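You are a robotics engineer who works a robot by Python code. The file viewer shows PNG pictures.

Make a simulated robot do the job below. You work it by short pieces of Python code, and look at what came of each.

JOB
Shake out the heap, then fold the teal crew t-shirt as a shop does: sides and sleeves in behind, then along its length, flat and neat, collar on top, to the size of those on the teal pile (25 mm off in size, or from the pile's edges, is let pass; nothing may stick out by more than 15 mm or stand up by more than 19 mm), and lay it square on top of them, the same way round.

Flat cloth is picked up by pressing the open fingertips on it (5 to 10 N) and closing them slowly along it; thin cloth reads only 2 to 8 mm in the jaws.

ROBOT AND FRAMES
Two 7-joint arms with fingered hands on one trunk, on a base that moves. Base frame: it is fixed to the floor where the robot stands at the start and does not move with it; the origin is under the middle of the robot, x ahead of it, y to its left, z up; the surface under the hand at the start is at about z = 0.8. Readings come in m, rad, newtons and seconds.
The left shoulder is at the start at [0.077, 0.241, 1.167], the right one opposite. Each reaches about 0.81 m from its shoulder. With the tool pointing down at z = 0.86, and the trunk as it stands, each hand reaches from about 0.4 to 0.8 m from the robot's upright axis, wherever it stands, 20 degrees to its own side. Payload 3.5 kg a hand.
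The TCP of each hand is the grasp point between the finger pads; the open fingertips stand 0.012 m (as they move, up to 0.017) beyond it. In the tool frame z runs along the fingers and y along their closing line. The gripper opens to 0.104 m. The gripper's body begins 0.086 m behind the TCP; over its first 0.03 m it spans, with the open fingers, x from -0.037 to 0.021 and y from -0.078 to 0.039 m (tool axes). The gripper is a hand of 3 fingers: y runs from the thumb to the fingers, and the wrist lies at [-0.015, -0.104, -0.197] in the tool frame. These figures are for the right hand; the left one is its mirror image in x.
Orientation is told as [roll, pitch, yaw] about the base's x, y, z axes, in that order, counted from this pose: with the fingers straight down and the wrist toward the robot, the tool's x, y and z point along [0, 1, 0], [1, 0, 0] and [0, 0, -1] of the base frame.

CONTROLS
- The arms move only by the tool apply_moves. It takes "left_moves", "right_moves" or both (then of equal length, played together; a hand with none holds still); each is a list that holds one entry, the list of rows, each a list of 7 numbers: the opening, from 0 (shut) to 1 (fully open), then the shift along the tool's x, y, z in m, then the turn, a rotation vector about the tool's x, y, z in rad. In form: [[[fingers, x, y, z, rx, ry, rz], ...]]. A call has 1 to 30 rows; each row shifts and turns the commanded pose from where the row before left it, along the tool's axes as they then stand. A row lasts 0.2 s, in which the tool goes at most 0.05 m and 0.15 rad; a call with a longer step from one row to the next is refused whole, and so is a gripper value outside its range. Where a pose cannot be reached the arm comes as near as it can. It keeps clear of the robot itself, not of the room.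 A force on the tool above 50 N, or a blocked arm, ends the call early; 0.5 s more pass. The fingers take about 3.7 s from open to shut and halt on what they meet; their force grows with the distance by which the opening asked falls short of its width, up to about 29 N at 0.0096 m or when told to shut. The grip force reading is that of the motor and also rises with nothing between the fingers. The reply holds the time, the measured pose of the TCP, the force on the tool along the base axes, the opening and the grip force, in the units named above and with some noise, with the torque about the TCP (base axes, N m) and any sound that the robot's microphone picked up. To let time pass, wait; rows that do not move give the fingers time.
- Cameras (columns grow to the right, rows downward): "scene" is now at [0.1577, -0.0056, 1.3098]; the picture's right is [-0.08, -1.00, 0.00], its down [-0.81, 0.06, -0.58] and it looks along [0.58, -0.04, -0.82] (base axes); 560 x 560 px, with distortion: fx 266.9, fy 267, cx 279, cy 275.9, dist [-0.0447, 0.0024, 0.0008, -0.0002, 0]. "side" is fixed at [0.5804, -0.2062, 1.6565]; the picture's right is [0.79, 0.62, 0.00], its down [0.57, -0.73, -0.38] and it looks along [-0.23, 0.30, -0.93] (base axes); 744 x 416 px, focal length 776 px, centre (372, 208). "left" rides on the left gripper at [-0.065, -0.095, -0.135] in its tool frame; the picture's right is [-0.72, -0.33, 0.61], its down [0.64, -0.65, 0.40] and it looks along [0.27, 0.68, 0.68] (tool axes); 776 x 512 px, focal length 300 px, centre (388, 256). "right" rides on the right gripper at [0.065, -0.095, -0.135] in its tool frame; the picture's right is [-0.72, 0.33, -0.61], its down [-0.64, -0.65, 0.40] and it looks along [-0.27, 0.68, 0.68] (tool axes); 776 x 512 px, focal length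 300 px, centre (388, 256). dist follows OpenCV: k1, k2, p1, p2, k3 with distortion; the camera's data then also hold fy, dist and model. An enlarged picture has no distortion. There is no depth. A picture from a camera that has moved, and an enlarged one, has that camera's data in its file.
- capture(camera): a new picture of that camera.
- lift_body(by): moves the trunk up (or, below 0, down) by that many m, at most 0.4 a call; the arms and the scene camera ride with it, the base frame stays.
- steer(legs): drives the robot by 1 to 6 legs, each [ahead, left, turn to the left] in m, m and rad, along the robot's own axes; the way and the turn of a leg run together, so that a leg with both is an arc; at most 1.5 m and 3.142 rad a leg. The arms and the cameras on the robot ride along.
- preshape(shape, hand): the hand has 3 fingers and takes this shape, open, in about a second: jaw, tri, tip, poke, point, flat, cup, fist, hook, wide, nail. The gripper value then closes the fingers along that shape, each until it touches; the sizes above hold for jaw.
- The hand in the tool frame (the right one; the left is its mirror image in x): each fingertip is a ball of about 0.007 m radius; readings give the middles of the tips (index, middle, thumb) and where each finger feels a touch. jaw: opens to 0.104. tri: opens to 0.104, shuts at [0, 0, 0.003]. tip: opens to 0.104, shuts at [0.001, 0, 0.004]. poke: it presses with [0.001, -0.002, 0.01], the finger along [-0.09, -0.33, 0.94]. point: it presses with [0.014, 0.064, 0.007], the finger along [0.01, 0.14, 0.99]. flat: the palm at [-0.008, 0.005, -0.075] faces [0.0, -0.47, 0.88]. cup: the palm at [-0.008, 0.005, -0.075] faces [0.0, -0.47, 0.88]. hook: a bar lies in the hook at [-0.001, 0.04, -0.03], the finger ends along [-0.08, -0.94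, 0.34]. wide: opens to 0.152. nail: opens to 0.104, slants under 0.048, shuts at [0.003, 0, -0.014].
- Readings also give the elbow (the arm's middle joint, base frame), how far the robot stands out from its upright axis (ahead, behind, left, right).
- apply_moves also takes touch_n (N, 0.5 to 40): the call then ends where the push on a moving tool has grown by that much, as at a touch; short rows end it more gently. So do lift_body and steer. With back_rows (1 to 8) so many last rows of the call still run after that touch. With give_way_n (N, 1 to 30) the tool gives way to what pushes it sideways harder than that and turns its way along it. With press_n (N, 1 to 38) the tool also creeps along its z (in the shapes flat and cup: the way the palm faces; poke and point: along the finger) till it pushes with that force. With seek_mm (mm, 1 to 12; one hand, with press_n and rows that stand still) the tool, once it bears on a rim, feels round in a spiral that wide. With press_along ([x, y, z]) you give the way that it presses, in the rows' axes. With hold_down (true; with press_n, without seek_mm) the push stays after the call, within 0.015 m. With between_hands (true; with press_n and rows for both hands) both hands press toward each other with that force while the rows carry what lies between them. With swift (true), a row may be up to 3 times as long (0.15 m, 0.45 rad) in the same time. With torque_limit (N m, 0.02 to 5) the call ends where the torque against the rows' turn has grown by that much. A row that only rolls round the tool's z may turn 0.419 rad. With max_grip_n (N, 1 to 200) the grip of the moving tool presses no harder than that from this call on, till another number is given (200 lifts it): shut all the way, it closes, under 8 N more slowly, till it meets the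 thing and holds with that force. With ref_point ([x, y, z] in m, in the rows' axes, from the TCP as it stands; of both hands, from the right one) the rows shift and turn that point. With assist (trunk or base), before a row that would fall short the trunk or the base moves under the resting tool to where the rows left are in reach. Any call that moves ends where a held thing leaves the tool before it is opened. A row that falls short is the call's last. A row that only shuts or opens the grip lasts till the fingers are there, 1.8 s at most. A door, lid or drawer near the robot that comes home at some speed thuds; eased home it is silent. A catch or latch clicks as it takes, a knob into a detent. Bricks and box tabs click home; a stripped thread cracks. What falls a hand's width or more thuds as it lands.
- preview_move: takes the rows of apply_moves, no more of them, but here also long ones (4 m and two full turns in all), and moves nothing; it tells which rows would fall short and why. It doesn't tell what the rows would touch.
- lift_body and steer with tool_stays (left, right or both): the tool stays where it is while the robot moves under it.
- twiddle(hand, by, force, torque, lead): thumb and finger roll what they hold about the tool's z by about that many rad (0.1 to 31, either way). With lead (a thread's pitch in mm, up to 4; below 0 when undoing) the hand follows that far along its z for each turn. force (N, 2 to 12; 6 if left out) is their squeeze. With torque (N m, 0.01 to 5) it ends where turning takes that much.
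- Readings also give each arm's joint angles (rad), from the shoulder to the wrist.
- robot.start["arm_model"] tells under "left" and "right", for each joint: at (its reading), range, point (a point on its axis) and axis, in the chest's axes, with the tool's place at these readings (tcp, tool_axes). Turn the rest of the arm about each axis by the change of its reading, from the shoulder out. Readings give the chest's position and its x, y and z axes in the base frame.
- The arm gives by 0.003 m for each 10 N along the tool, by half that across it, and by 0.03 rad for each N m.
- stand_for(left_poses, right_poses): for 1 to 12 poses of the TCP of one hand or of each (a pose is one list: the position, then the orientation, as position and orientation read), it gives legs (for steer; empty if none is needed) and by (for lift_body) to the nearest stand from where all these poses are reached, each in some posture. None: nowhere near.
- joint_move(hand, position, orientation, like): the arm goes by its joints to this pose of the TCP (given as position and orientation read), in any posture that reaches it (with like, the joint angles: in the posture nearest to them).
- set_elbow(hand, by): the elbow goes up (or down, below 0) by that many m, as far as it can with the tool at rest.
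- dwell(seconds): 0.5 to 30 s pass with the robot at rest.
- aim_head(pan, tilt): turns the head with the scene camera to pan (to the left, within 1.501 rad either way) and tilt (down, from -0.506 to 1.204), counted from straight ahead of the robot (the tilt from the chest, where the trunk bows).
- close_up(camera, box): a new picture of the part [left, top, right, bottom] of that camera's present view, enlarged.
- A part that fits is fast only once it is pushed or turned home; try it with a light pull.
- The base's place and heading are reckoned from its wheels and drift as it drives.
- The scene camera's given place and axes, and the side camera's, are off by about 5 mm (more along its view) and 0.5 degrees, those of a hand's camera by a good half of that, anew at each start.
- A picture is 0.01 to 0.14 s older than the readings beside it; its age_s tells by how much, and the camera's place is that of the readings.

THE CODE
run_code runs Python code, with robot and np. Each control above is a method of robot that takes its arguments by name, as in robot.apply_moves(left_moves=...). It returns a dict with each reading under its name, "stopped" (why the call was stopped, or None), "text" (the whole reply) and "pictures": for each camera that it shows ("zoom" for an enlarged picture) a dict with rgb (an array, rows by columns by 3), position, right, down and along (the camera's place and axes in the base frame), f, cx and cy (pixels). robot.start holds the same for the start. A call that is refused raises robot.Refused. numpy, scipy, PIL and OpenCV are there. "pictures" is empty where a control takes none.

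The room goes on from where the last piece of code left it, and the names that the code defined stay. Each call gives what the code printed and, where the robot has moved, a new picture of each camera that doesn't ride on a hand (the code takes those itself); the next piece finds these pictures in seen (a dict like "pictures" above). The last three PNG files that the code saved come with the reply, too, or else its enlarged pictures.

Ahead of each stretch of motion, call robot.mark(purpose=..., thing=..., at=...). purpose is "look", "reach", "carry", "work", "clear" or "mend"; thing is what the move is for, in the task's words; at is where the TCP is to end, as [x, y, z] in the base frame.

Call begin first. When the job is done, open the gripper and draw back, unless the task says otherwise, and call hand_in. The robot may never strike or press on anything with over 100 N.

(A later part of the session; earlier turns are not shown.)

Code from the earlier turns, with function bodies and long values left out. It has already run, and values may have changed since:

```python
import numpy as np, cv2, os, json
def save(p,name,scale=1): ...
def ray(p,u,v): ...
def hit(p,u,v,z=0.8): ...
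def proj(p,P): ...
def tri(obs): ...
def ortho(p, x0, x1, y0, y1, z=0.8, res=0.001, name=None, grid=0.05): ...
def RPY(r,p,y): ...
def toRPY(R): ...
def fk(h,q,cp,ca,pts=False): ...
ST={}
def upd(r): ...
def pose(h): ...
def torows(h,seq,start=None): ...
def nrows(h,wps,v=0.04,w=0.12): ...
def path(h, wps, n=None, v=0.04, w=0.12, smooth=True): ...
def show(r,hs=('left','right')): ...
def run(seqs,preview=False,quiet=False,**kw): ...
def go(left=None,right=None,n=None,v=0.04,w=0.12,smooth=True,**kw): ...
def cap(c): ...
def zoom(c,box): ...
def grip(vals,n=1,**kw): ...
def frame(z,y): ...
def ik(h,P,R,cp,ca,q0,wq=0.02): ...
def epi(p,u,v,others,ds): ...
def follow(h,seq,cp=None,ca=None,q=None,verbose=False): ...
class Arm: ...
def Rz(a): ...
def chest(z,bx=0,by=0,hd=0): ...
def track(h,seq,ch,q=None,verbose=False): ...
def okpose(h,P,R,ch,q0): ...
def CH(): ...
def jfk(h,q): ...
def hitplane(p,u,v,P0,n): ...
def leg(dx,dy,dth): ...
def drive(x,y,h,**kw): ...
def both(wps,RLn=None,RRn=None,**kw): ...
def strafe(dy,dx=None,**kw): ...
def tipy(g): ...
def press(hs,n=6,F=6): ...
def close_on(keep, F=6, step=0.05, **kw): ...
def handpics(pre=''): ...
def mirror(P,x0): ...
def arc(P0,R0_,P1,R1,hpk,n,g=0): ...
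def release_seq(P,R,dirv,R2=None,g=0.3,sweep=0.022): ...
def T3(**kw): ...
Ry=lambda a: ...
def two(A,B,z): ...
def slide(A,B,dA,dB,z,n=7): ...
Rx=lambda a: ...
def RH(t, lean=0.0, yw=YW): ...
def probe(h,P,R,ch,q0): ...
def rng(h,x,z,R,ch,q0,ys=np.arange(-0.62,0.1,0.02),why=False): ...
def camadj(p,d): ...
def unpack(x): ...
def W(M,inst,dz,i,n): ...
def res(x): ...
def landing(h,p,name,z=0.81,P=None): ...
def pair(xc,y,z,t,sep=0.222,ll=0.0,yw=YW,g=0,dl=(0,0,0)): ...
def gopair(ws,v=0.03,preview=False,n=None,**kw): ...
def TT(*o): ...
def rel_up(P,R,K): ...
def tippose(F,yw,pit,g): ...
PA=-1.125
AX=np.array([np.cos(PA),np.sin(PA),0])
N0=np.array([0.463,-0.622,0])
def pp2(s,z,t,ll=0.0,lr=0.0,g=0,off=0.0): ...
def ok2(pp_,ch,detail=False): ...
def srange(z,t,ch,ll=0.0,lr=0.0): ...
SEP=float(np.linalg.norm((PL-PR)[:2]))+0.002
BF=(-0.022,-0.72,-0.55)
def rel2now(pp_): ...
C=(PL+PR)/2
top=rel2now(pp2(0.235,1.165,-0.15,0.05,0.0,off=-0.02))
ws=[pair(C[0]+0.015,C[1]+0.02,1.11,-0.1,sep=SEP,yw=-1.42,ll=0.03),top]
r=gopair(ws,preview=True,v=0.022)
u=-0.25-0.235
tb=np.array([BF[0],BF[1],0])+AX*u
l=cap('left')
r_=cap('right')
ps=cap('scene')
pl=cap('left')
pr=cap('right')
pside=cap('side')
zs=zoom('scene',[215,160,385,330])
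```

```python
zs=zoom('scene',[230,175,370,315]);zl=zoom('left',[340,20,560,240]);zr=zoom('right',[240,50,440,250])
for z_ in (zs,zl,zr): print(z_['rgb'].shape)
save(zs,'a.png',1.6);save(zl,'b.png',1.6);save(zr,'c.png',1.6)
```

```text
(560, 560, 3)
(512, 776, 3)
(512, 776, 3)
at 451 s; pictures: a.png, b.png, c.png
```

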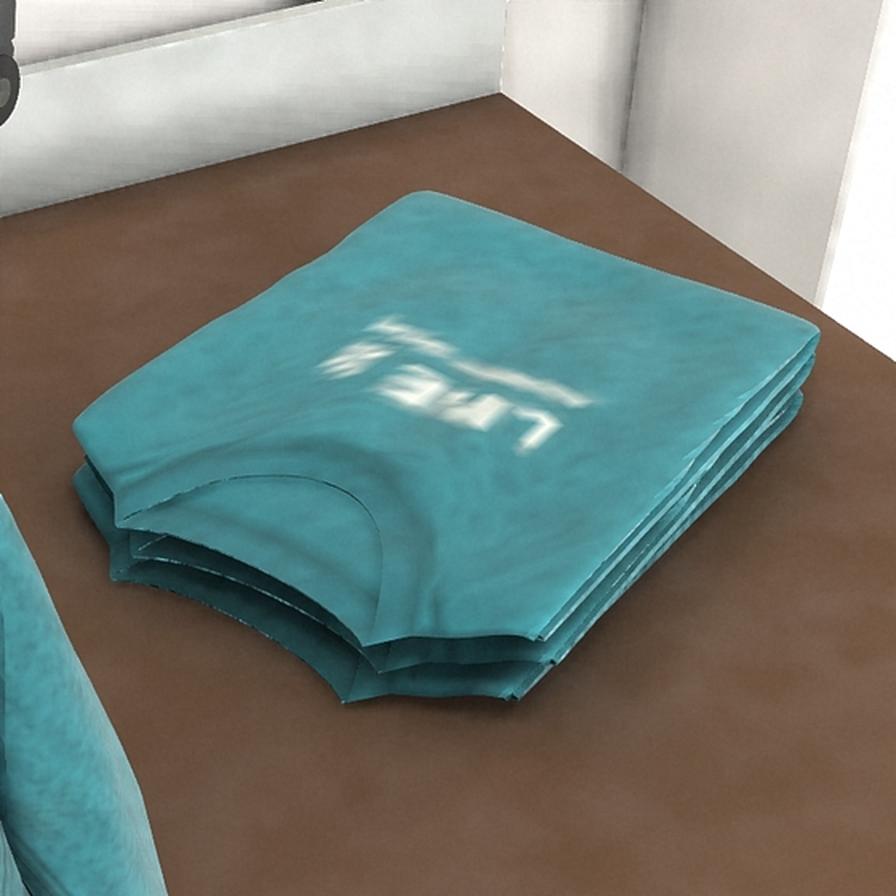

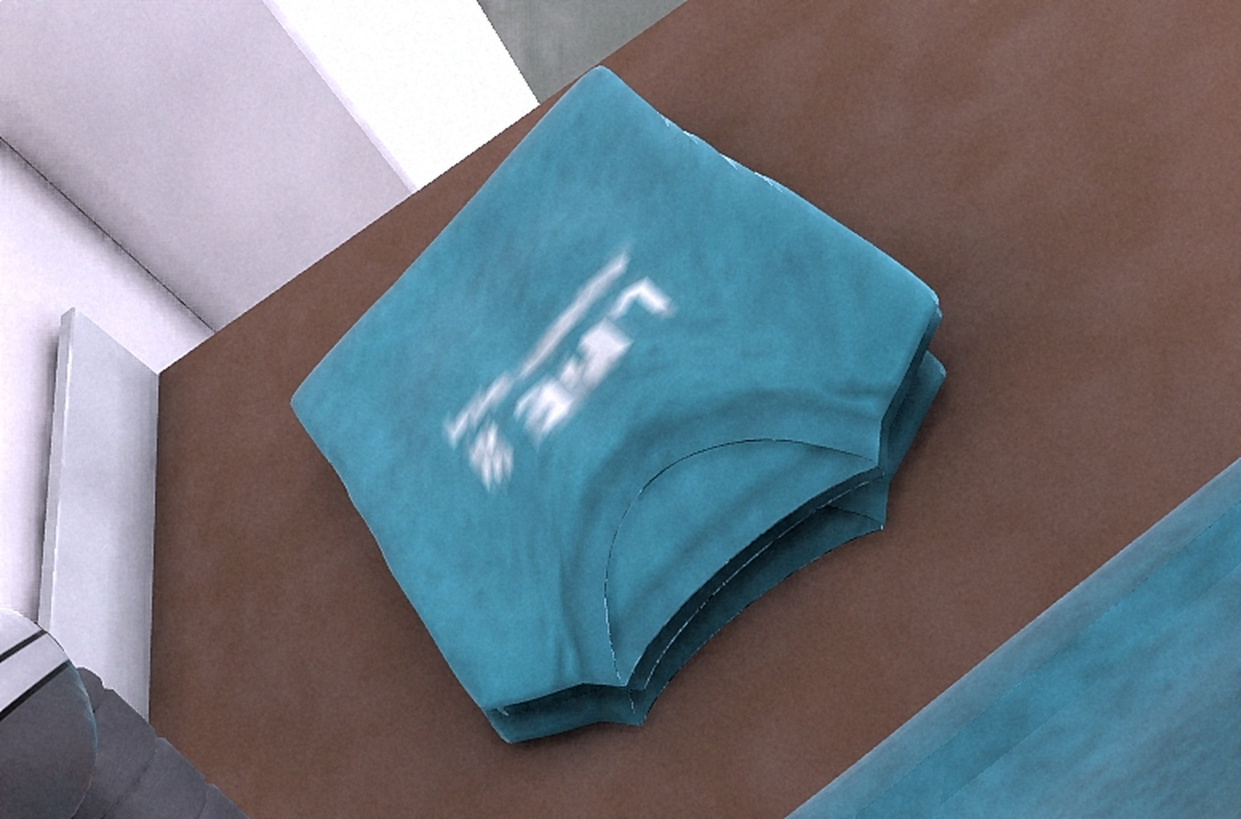

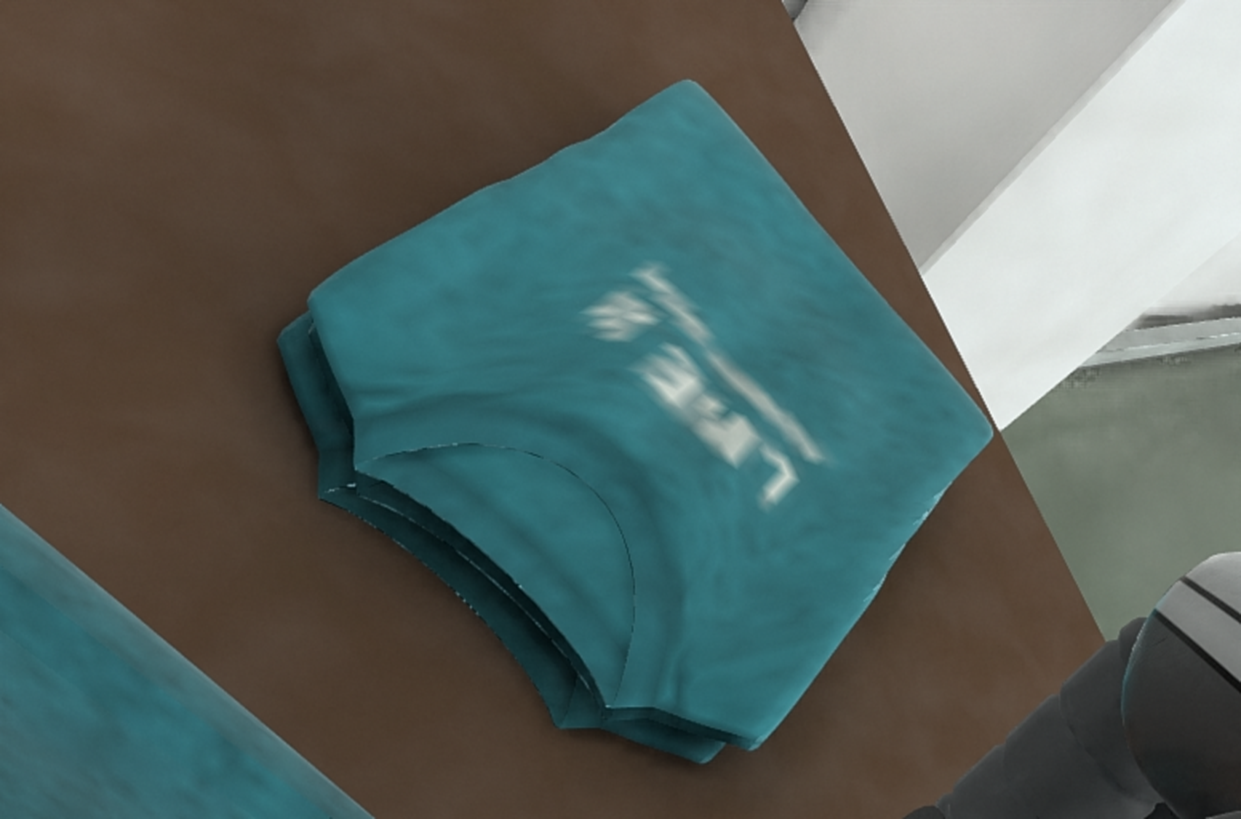

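```python
obs={'nF':((116,527),(625,686),(356,468)),'nN':((365,646),(877,461),(607,708)),'sN':((540,640),(938,297),(755,745)),'sF':((75,425),(483,708),(310,297)),'fF':((425,190),(290,403),(690,80)),'fN':((820,330),(600,66),(993,432)),'bnF':((110,580),(641,724),(319,496)),'bnN':((343,703),(884,530),(559,728))}
PP={}
for k,(a,b,c) in obs.items():
    X,res=TT((zs,1.6,*a),(zl,1.6,*b),(zr,1.6,*c));X2,res2=TT((zl,1.6,*b),(zr,1.6,*c));PP[k]=X
    print(k,X.round(4),res,'| hands only',X2.round(4),res2, '| plane', [hit(p,u/1.6,v/1.6,0.85)[:2].round(3) for p,(u,v) in ((zs,a),(zl,b),(zr,c))])
W_=np.array([-np.sin(PA),np.cos(PA),0])
for k,X in PP.items(): print(k,round((X-N0)@AX,4),round((X-N0)@W_,4),round(X[2],4))
ortho(zl,0.30,0.80,-1.05,-0.5,z=0.855,res=0.0007,name='a.png')
ortho(zr,0.30,0.80,-1.05,-0.5,z=0.855,res=0.0007,name='b.png')
ortho(zs,0.30,0.80,-1.05,-0.5,z=0.855,res=0.0007,name='c.png')
```

```text
nF [ 0.5089 -0.6166  0.8312] [0.0006 0.0009 0.0013] | hands only [ 0.505  -0.6113  0.8408] [0.0008 0.0008] | plane [array([ 0.487, -0.607]), array([ 0.501, -0.605]), array([ 0.501, -0.607])]
nN [ 0.3695 -0.6738  0.8339] [0.0007 0.0016 0.0015] | hands only [ 0.3673 -0.6621  0.8509] [0.0005 0.0005] | plane [array([ 0.354, -0.664]), array([ 0.368, -0.663]), array([ 0.367, -0.662])]
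sN [ 0.3252 -0.7384  0.8403] [0.0006 0.0017 0.0023] | hands only [ 0.3243 -0.7211  0.8601] [0.0011 0.0011] | plane [array([ 0.317, -0.732]), array([ 0.324, -0.732]), array([ 0.325, -0.728])]
sF [ 0.5866 -0.6321  0.84  ] [0.0008 0.001  0.0014] | hands only [ 0.5786 -0.6238  0.8538] [0.0004 0.0004] | plane [array([ 0.572, -0.626]), array([ 0.58 , -0.626]), array([ 0.581, -0.626])]
fF [ 0.7109 -0.9386  0.835 ] [0.0015 0.0017 0.0027] | hands only [ 0.693  -0.9121  0.8567] [0.0011 0.0011] | plane [array([ 0.685, -0.92 ]), array([ 0.697, -0.919]), array([ 0.7  , -0.922])]
fN [ 0.4475 -1.0274  0.844 ] [0.0018 0.002  0.0034] | hands only [ 0.4408 -0.9945  0.8672] [0.0018 0.0018] | plane [array([ 0.439, -1.017]), array([ 0.444, -1.017]), array([ 0.449, -1.023])]
bnF [ 0.5187 -0.6149  0.7908] [0.0013 0.0012 0.0018] | hands only [ 0.5126 -0.6072  0.8064] [0.0007 0.0007] | plane [array([ 0.453, -0.587]), array([ 0.497, -0.582]), array([ 0.492, -0.586])]
bnN [ 0.3781 -0.6683  0.7922] [0.0006 0.0013 0.0018] | hands only [ 0.3783 -0.6691  0.7914] [0.0016 0.0016] | plane [array([ 0.329, -0.636]), array([ 0.373, -0.628]), array([ 0.366, -0.635])]
nF 0.0149 0.0438 0.8312
nN 0.0064 -0.1067 0.8339
sN 0.0456 -0.1746 0.8403
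sF 0.0624 0.1071 0.84
fF 0.3926 0.0871 0.835
fN 0.3591 -0.1887 0.844
bnF 0.0176 0.0533 0.7908
bnN 0.0052 -0.0966 0.7922
at 451 s; pictures: a.png, b.png, c.png
```

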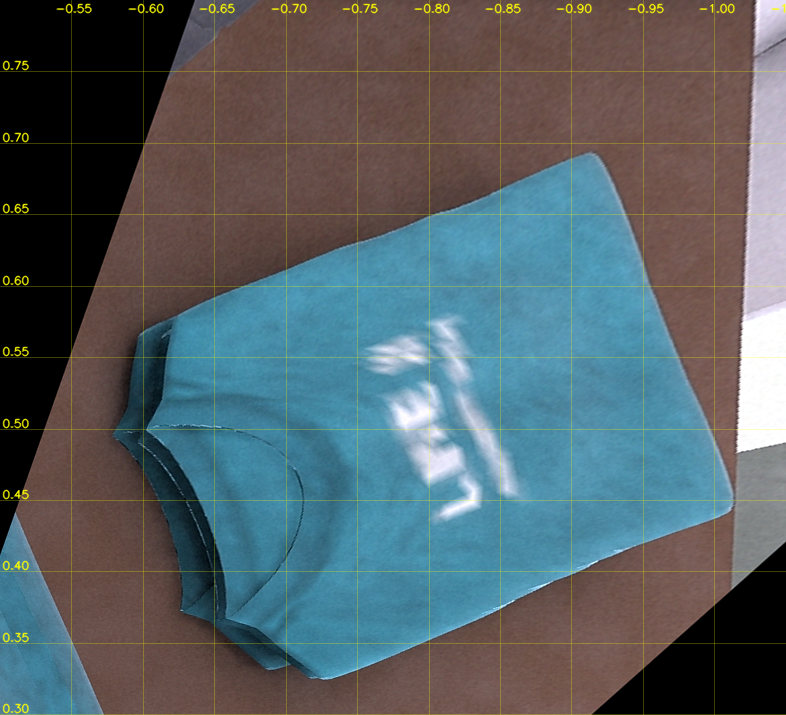

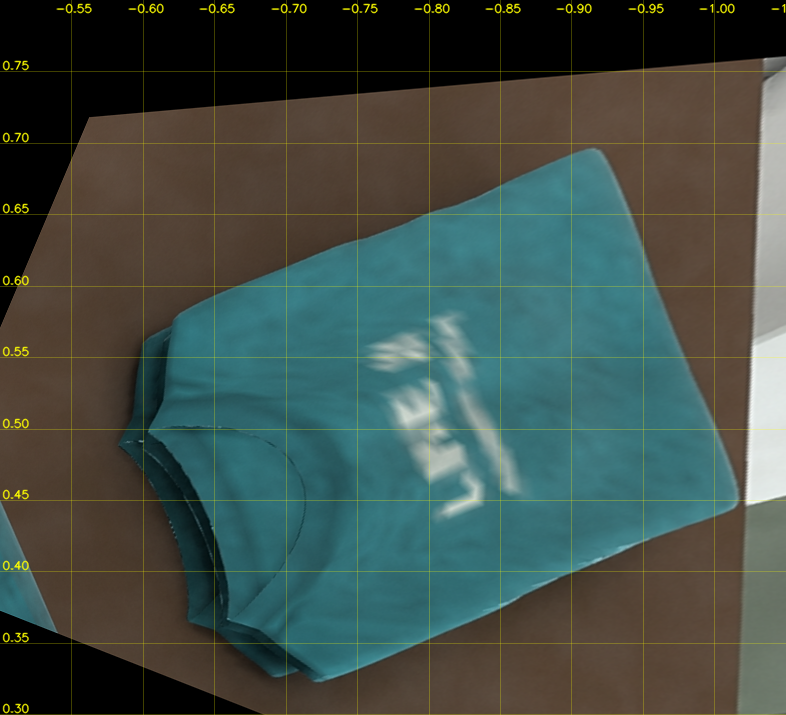

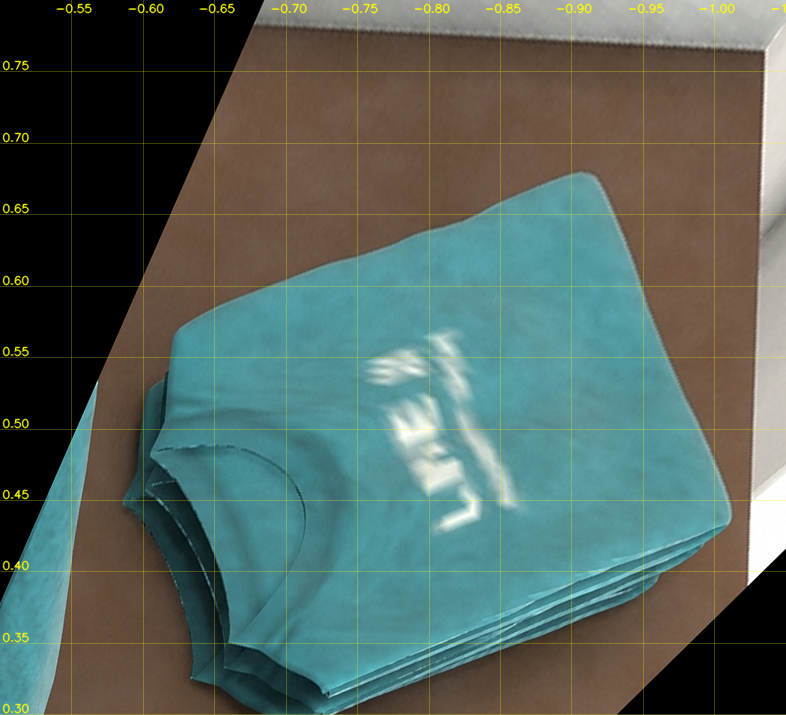

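```python
e1=hit(ps,2/1.5,833/1.5,0.80);e2=hit(ps,697/1.5,450/1.5,0.80);e3=hit(ps,350/1.5,640/1.5,0.80);print(e1,e2,e3,np.arctan2(*(e2-e1)[1::-1]))
print(hit(pr,283/1.3,655/1.3,0.8),hit(pr,510/1.3,470/1.3,0.8))
print(hit(ps,568/1.5,612/1.5,0.0),hit(ps,706/1.5,488/1.5,0.0))
print(ST['stands out'])
z1=zoom('scene',[90,160,320,390]);save(z1,'a.png',1.6)
save(pside,'b.png',1.5)
z2=zoom('right',[60,220,400,445]);save(z2,'c.png',1.5)
```

```text
[0.1008 0.0131 0.8   ] [ 0.049  -1.0725  0.8   ] [ 0.0934 -0.3739  0.8   ] -1.6184533894511326
[ 0.0908 -0.3327  0.8   ] [ 0.0814 -0.6576  0.8   ]
[ 0.0723 -1.0405  0.    ] [ 0.1151 -1.9196  0.    ]
[0.66, 0.24, 0.45, 0.31]
at 455 s; pictures: a.png, b.png, c.png
```

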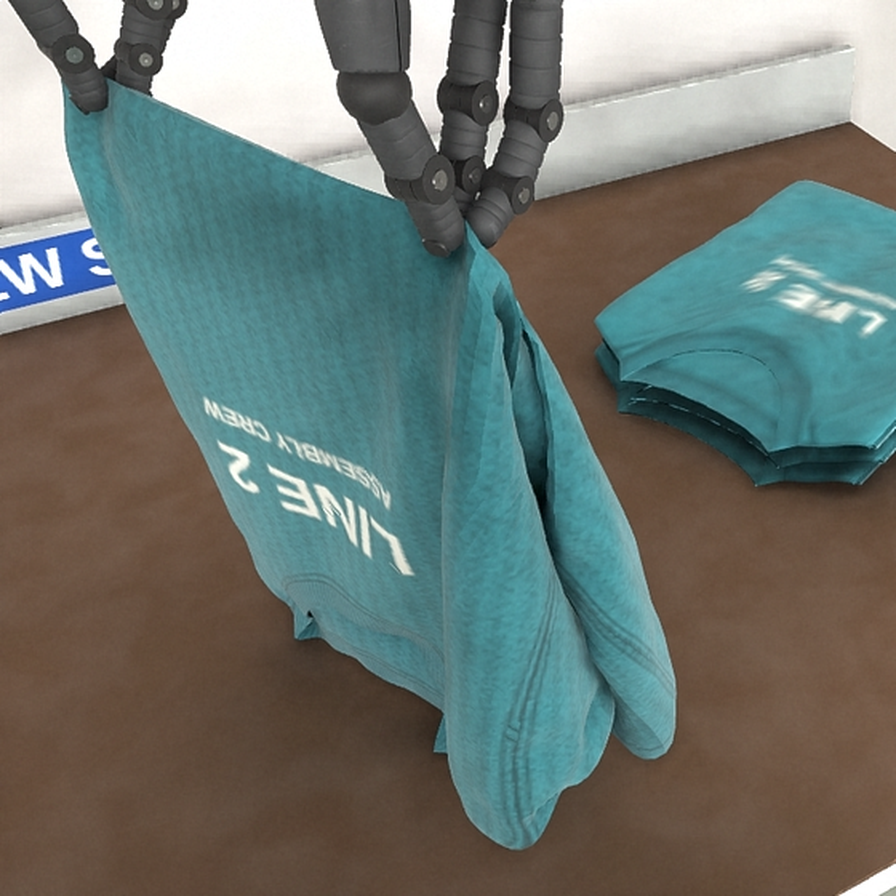

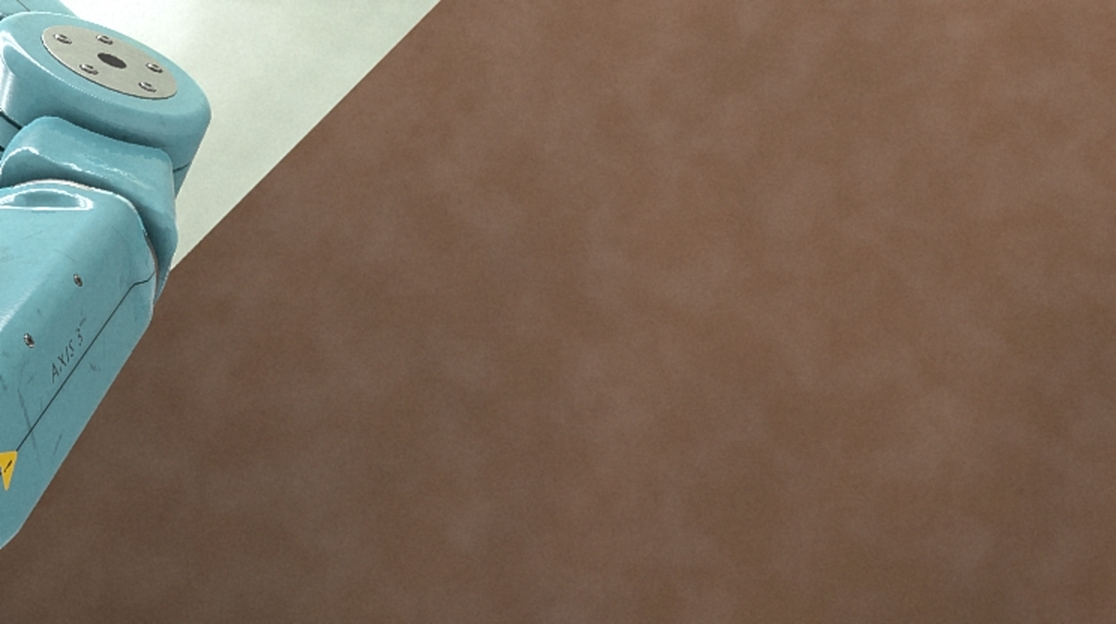

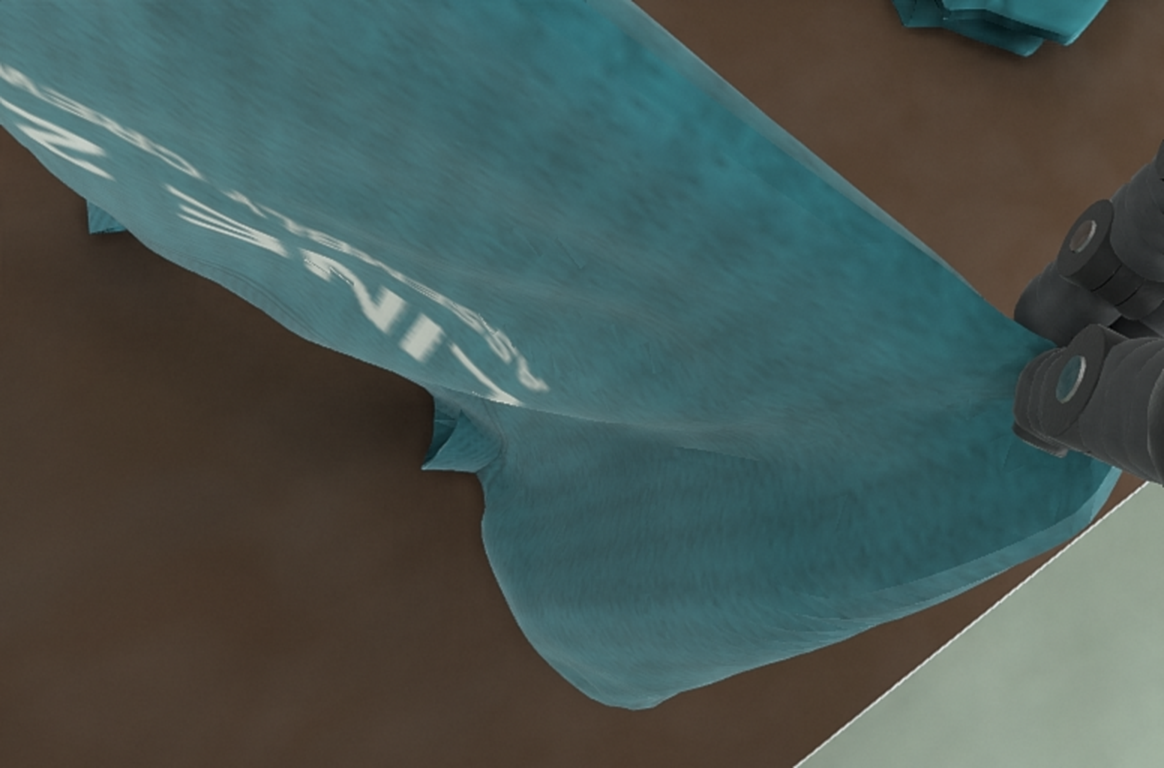

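```python
N0=np.array([0.436,-0.639,0]);PA=-1.183;AX=np.array([np.cos(PA),np.sin(PA),0]);W_=np.array([-np.sin(PA),np.cos(PA),0])
BF=(-0.052,-0.712,-0.608)
def so(P): return round(float((P-N0)@AX),4),round(float((P-N0)@W_),4),round(float(P[2]),4)
print('hands',so(pose('left')[0]),so(pose('right')[0]))
x0,y0,h0=ST['robot x, y, heading'];print('base u,off',np.array([x0-BF[0],y0-BF[1],0])@AX,np.array([x0-BF[0],y0-BF[1],0])@W_)
print(CH()[0])
for s_,z_ in ((0.235,1.167),(0.30,1.06),(0.31,1.06),(0.30,1.08)):
    w=rel2now(pp2(s_,z_,-0.25,0.05,0.0,0,0.0));print(s_,z_,so(w[0][0]),so(w[1][0]))
w1=rel2now(pp2(0.275,1.125,-0.2,0.05,0.0,0,-0.01));w2=rel2now(pp2(0.305,1.065,-0.28,0.05,0.0,0,0.0))
gopair([w1,w2],v=0.02,preview=True)
for h,i in (('left',0),('right',1)): track(h,[w1[i],w2[i]],CH(),verbose=True)
```

```text
hands (-0.2651, 0.1047, 1.1669) (-0.2533, -0.1102, 1.1665)
base u,off -0.46905770399520147 -0.002188680595674528
[-0.1931 -0.3025  1.2024]
0.235 1.167 (-0.268, 0.1241, 1.167) (-0.2558, -0.09, 1.167)
0.3 1.06 (-0.2032, 0.1278, 1.06) (-0.1909, -0.0863, 1.06)
0.31 1.06 (-0.1932, 0.1284, 1.06) (-0.181, -0.0857, 1.06)
0.3 1.08 (-0.2032, 0.1278, 1.08) (-0.1909, -0.0863, 1.08)
left (array([ 1.7674,  0.2365, -1.0798,  0.3517,  1.249 , -1.4567, -0.5143]), np.float64(0.00025795680522757607), np.float64(0.3167644577940372))
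right (array([ 1.9727, -0.2989, -1.7746,  0.7221, -1.5542,  1.5832, -1.5724]), np.float64(0.000264274289054973), np.float64(0.1025578669820803))
preview 7 rows: every row is in reach
left fingertips at the last pose, as now bent (base frame): [[0.474, -0.408, 1.062], [0.489, -0.401, 1.063], [0.474, -0.392, 1.066]]
right fingertips at the last pose, as now bent (base frame): [[0.291, -0.495, 1.062], [0.279, -0.502, 1.062], [0.279, -0.489, 1.065]]
[ 0.46 -0.38  1.13] [ 1.67  0.43 -0.79  0.87  1.09 -1.67 -0.31] 0.0 wrist(chest) [0.53 0.31 0.21] elbow [0.3  0.35 0.05]
[ 0.48 -0.41  1.07] [ 1.74  0.22 -0.88  0.35  1.06 -1.49 -0.53] 0.0 wrist(chest) [0.58 0.29 0.16] elbow [0.31 0.28 0.07]
[ 0.26 -0.48  1.13] [ 2.09 -0.28 -1.68  0.87 -1.59  1.71 -1.47] 0.0 wrist(chest) [0.4  0.11 0.19] elbow [ 0.27 -0.13  0.14]
[ 0.29 -0.5   1.07] [ 1.95 -0.3  -1.73  0.72 -1.6   1.6  -1.57] 0.0 wrist(chest) [0.45 0.09 0.14] elbow [ 0.28 -0.13  0.1 ]
at 456 s; pictures: scene, side
```

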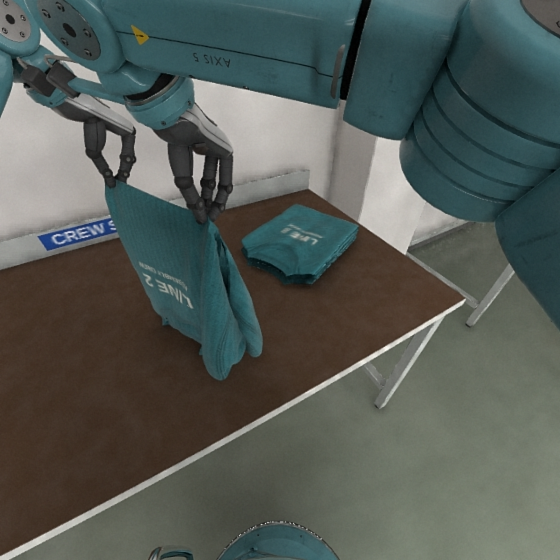

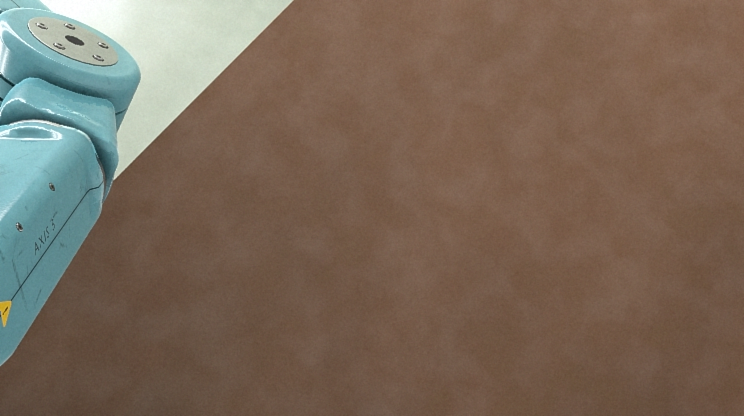

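```python
for s_,z_,t_,ll,off in ((0.30,1.07,-0.15,0.05,-0.02),(0.30,1.07,-0.15,0.12,-0.01),(0.30,1.07,-0.2,0.12,-0.01),(0.30,1.07,-0.2,0.12,0),(0.29,1.07,-0.15,0.1,0.0)):
    w=rel2now(pp2(s_,z_,t_,ll,0.0,0,off))
    o=[]
    for h,i in (('left',0),('right',1)):
        P,R=pose(h);seq=path(h,[w[i]],6);q,e,m=track(h,seq,CH());o.append((q.round(2),round(e,4),round(m,2)))
    print(s_,z_,t_,ll,off,o)
# final poses, chest lowered
c,C=CH();x0,y0,h0=ST['robot x, y, heading']
print(C.round(3))
for dz in (-0.09,-0.11,-0.13):
  for s_,z_,t_,ll,lr in ((0.345,0.887,-0.3,0.12,0.05),(0.36,0.887,-0.3,0.12,0.05),(0.36,0.887,-0.15,0.12,0.05)):
    w=rel2now(pp2(s_,z_,t_,ll,lr,0,0));o=[]
    for h,i in (('left',0),('right',1)):
        seq=path(h,[(w[i][0]-[0,0,dz],w[i][1],0)],10);q,e,m=track(h,seq,CH());o.append((q[3].round(2),q[1].round(2),round(e,4),round(m,2)))
    print(dz,s_,z_,t_,ll,lr,o)
```

```text
0.3 1.07 -0.15 0.05 -0.02 [(array([ 1.62,  0.49, -1.01,  0.94,  1.25, -1.44, -0.23]), np.float64(0.0002), np.float64(0.57)), (array([ 2.05, -0.21, -1.83,  1.03, -1.59,  1.57, -1.37]), np.float64(0.0001), np.float64(0.19))]
0.3 1.07 -0.15 0.12 -0.01 [(array([ 1.62,  0.49, -1.03,  0.96,  1.21, -1.42, -0.25]), np.float64(0.0002), np.float64(0.58)), (array([ 2.03, -0.25, -1.82,  0.94, -1.61,  1.58, -1.41]), np.float64(0.0001), np.float64(0.15))]
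0.3 1.07 -0.2 0.12 -0.01 [(array([ 1.65,  0.45, -1.06,  0.88,  1.21, -1.45, -0.28]), np.float64(0.0002), np.float64(0.55)), (array([ 2.02, -0.25, -1.81,  0.91, -1.57,  1.58, -1.45]), np.float64(0.0001), np.float64(0.15))]
0.3 1.07 -0.2 0.12 0 [(array([ 1.66,  0.44, -1.05,  0.81,  1.21, -1.45, -0.32]), np.float64(0.0002), np.float64(0.56)), (array([ 2.  , -0.3 , -1.79,  0.81, -1.59,  1.59, -1.49]), np.float64(0.0002), np.float64(0.1))]
0.29 1.07 -0.15 0.1 0.0 [(array([ 1.62,  0.52, -1.02,  0.95,  1.23, -1.43, -0.27]), np.float64(0.0002), np.float64(0.58)), (array([ 2.02, -0.3 , -1.81,  0.88, -1.61,  1.59, -1.42]), np.float64(0.0002), np.float64(0.1))]
[[ 0.846  0.522  0.111]
 [-0.517  0.853 -0.068]
 [-0.13   0.     0.992]]
-0.09 0.345 0.887 -0.3 0.12 0.05 [(np.float64(0.2), np.float64(0.11), np.float64(0.0151), np.float64(0.16)), (np.float64(0.71), np.float64(-0.23), np.float64(0.0002), np.float64(0.17))]
-0.09 0.36 0.887 -0.3 0.12 0.05 [(np.float64(0.2), np.float64(0.09), np.float64(0.0245), np.float64(0.16)), (np.float64(0.61), np.float64(-0.26), np.float64(0.0002), np.float64(0.15))]
-0.09 0.36 0.887 -0.15 0.12 0.05 [(np.float64(0.2), np.float64(0.12), np.float64(0.0046), np.float64(0.16)), (np.float64(0.79), np.float64(-0.23), np.float64(0.0002), np.float64(0.17))]
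-0.11 0.345 0.887 -0.3 0.12 0.05 [(np.float64(0.2), np.float64(0.11), np.float64(0.0152), np.float64(0.16)), (np.float64(0.7), np.float64(-0.24), np.float64(0.0003), np.float64(0.17))]
-0.11 0.36 0.887 -0.3 0.12 0.05 [(np.float64(0.2), np.float64(0.09), np.float64(0.0246), np.float64(0.16)), (np.float64(0.61), np.float64(-0.26), np.float64(0.0002), np.float64(0.14))]
-0.11 0.36 0.887 -0.15 0.12 0.05 [(np.float64(0.2), np.float64(0.12), np.float64(0.0045), np.float64(0.16)), (np.float64(0.79), np.float64(-0.23), np.float64(0.0002), np.float64(0.17))]
-0.13 0.345 0.887 -0.3 0.12 0.05 [(np.float64(0.2), np.float64(0.11), np.float64(0.0159), np.float64(0.16)), (np.float64(0.69), np.float64(-0.24), np.float64(0.0003), np.float64(0.16))]
-0.13 0.36 0.887 -0.3 0.12 0.05 [(np.float64(0.2), np.float64(0.1), np.float64(0.0252), np.float64(0.16)), (np.float64(0.59), np.float64(-0.26), np.float64(0.0003), np.float64(0.14))]
-0.13 0.36 0.887 -0.15 0.12 0.05 [(np.float64(0.2), np.float64(0.12), np.float64(0.0049), np.float64(0.16)), (np.float64(0.78), np.float64(-0.23), np.float64(0.0002), np.float64(0.17))]
at 456 s; pictures: none, as the robot has not moved
```

```python
def qq(pp_,ch):
    o=[]
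    for h,(P,R,g) in zip(('left','right'),pp_):
        q=np.array(ST[h+'_joint angles']);q,e,w,m=probe(h,P,R,ch,q);o.append((h[0],float(q[3].round(2)),float(q[1].round(2)),round(float(e),4),round(float(m),2)))
    return o
for bx,by,hd in ((-0.052,-0.712,-0.608),(-0.044,-0.72,-0.608),(-0.044,-0.72,-0.66),(-0.044,-0.75,-0.608),(-0.044,-0.75,-0.55)):
  for cz in (1.11,1.08):
    ch=chest(cz,bx,by,hd)
    print((bx,by,hd),cz,qq(pp2(0.35,0.887,-0.3,0.12,0.05),ch),qq(pp2(0.35,0.887,-0.15,0.12,0.05),ch))
```

```text
(-0.052, -0.712, -0.608) 1.11 [('l', 0.63, 0.26, 0.0001, 0.59), ('r', 1.01, -0.12, 0.0, 0.28)] [('l', 0.94, 0.39, 0.0, 0.65), ('r', 1.11, -0.14, 0.0, 0.26)]
(-0.052, -0.712, -0.608) 1.08 [('l', 0.77, 0.31, 0.0001, 0.5), ('r', 1.08, -0.1, 0.0003, 0.31)] [('l', 1.04, 0.43, 0.0001, 0.57), ('r', 1.17, -0.12, 0.0003, 0.28)]
(-0.044, -0.72, -0.608) 1.11 [('l', 0.78, 0.32, 0.0001, 0.55), ('r', 1.08, -0.1, 0.0003, 0.3)] [('l', 1.04, 0.44, 0.0001, 0.62), ('r', 1.17, -0.13, 0.0003, 0.27)]
(-0.044, -0.72, -0.608) 1.08 [('l', 0.89, 0.37, 0.0001, 0.47), ('r', 1.14, -0.08, 0.0003, 0.32)] [('l', 1.13, 0.47, 0.0001, 0.55), ('r', 1.22, -0.11, 0.0003, 0.29)]
(-0.044, -0.72, -0.66) 1.11 [('l', 0.91, 0.43, 0.0001, 0.52), ('r', 0.97, -0.2, 0.0001, 0.2)] [('l', 1.14, 0.54, 0.0001, 0.6), ('r', 1.06, -0.22, 0.0001, 0.18)]
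(-0.044, -0.72, -0.66) 1.08 [('l', 1.01, 0.47, 0.0001, 0.44), ('r', 1.03, -0.18, 0.0001, 0.22)] [('l', 1.21, 0.57, 0.0001, 0.53), ('r', 1.12, -0.2, 0.0, 0.2)]
(-0.044, -0.75, -0.608) 1.11 [('l', 0.95, 0.43, 0.0001, 0.51), ('r', 1.07, -0.16, 0.0, 0.24)] [('l', 1.16, 0.53, 0.0001, 0.6), ('r', 1.14, -0.2, 0.0, 0.2)]
(-0.044, -0.75, -0.608) 1.08 [('l', 1.04, 0.47, 0.0001, 0.44), ('r', 1.13, -0.15, 0.0, 0.26)] [('l', 1.23, 0.56, 0.0001, 0.53), ('r', 1.2, -0.18, 0.0, 0.22)]
(-0.044, -0.75, -0.55) 1.11 [('l', 0.81, 0.31, 0.0001, 0.54), ('r', 1.18, -0.06, 0.0002, 0.34)] [('l', 1.05, 0.42, 0.0001, 0.62), ('r', 1.25, -0.1, 0.0003, 0.3)]
(-0.044, -0.75, -0.55) 1.08 [('l', 0.91, 0.35, 0.0001, 0.47), ('r', 1.24, -0.04, 0.0002, 0.36)] [('l', 1.14, 0.45, 0.0001, 0.55), ('r', 1.3, -0.09, 0.0003, 0.32)]
at 456 s; pictures: none, as the robot has not moved
```

```python
w1=rel2now(pp2(0.28,1.125,-0.15,0.08,0.0,0,-0.015));w2=rel2now(pp2(0.308,1.075,-0.17,0.10,0.0,0,-0.012))
tgt=(pp2(0.35,0.887,-0.3)[0][0]+pp2(0.35,0.887,-0.3)[1][0])/2
robot.mark(purpose='carry',thing='folded teal t-shirt onto the teal pile',at=[float(x) for x in tgt])
r=gopair([w1,w2],v=0.02)
if not r['stopped']:
    x0,y0,h0=ST['robot x, y, heading']
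    drive(x0+AX[0]*0.10,y0+AX[1]*0.10,-0.608)
print('hands',so(pose('left')[0]),so(pose('right')[0]))
pl=cap('left');pr=cap('right');ps=cap('scene')
save(ps,'a.png',1.5);save(pl,'b.png',1.2);save(pr,'c.png',1.2)
```

```text
t 458.9 stopped: None
left [0.4698, -0.4148, 1.075] [0.1, 0.166, -1.122] F [0.0, 0.5, -0.4] w 0.0 gf 28.8 q [1.564, 0.37, -0.745, 0.855, 0.972, -1.541, -0.33]
right [0.2764, -0.506, 1.0747] [-0.002, 0.169, -1.126] F [-0.4, 0.0, -0.2] w 0.0 gf 29.0 q [1.972, -0.232, -1.695, 0.915, -1.723, 1.649, -1.457]
  > left joints allow a turn about the tool's z of: [0.175, -0.873]
  > right joints allow a turn about the tool's z of: [0.175, -1.396]
  > stops so far: 2
t 460.4 stopped: None
left [0.4993, -0.5465, 1.0747] [0.1, 0.166, -1.18] F [0.4, 0.9, -0.4] w 0.0 gf 29.1 q [1.562, 0.37, -0.745, 0.857, 0.972, -1.541, -0.33]
right [0.3013, -0.627, 1.0746] [-0.002, 0.171, -1.183] F [-1.2, 0.4, -1.2] w 0.0 gf 28.5 q [1.972, -0.232, -1.695, 0.909, -1.723, 1.649, -1.459]
  > stops so far: 2
base [-0.1936, -0.3687, -0.603] [0.73, 0.24, 0.4, 0.3]
hands (-0.0617, 0.0936, 1.0747) (-0.062, -0.1202, 1.0746)
at 461 s; pictures: scene, side, a.png, b.png, c.png
```

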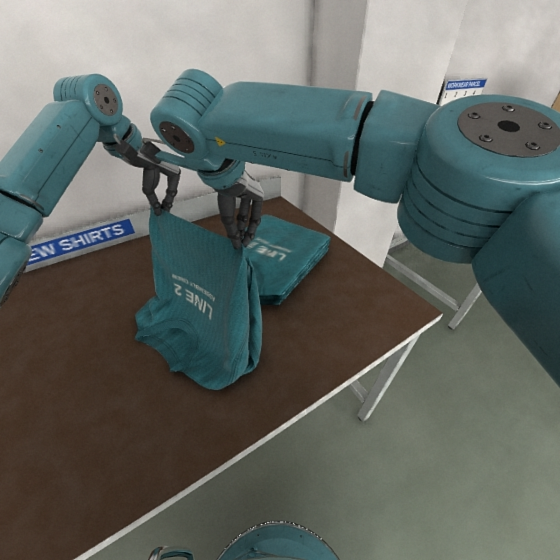

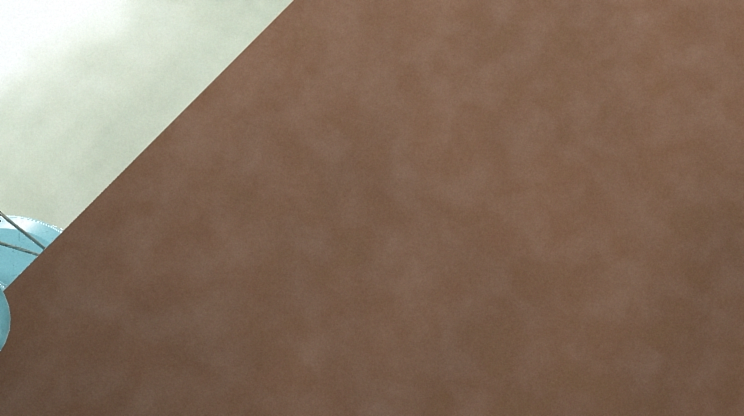

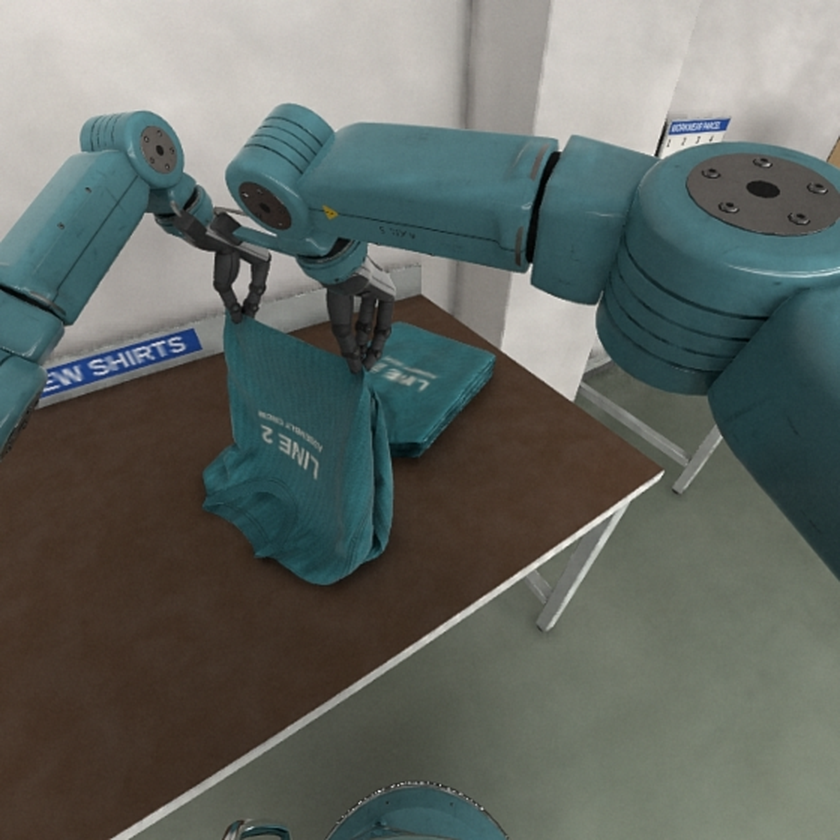

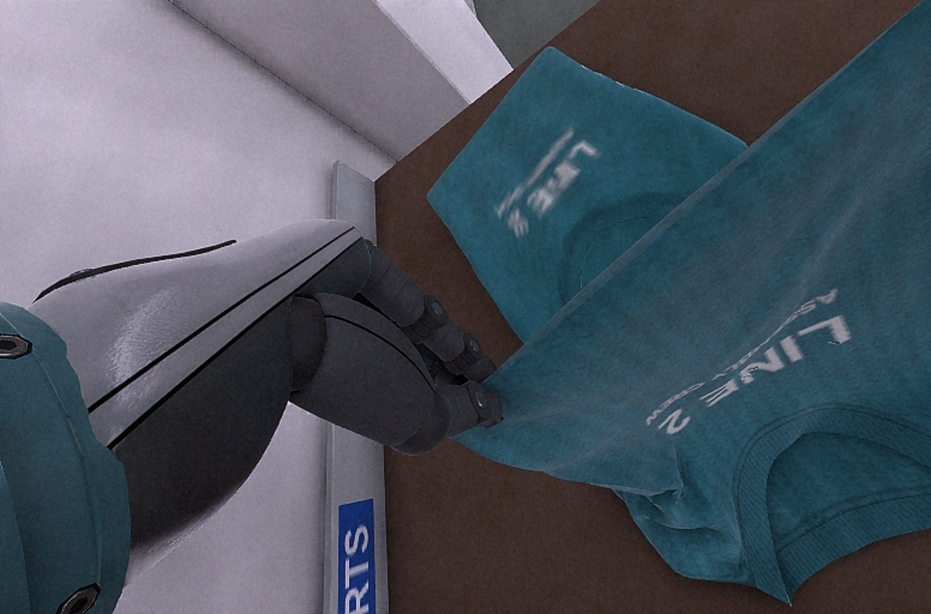

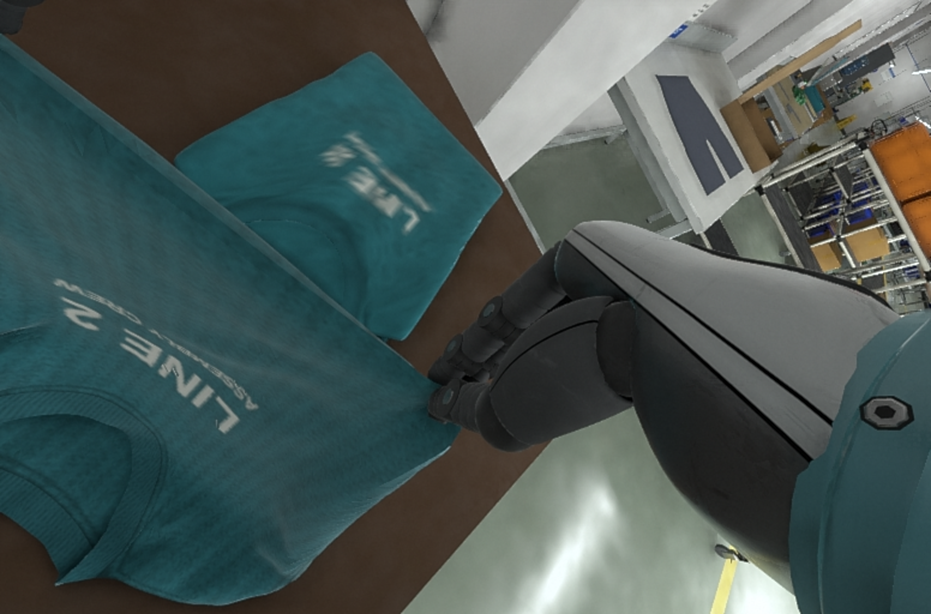

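```python
z1=zoom('scene',[110,230,290,410]);save(z1,'a.png',1.6)
z2=zoom('left',[440,300,776,512]);save(z2,'b.png',1.4)
z3=zoom('right',[0,270,400,512]);save(z3,'c.png',1.4)
```

```text
at 464 s; pictures: a.png, b.png, c.png
```

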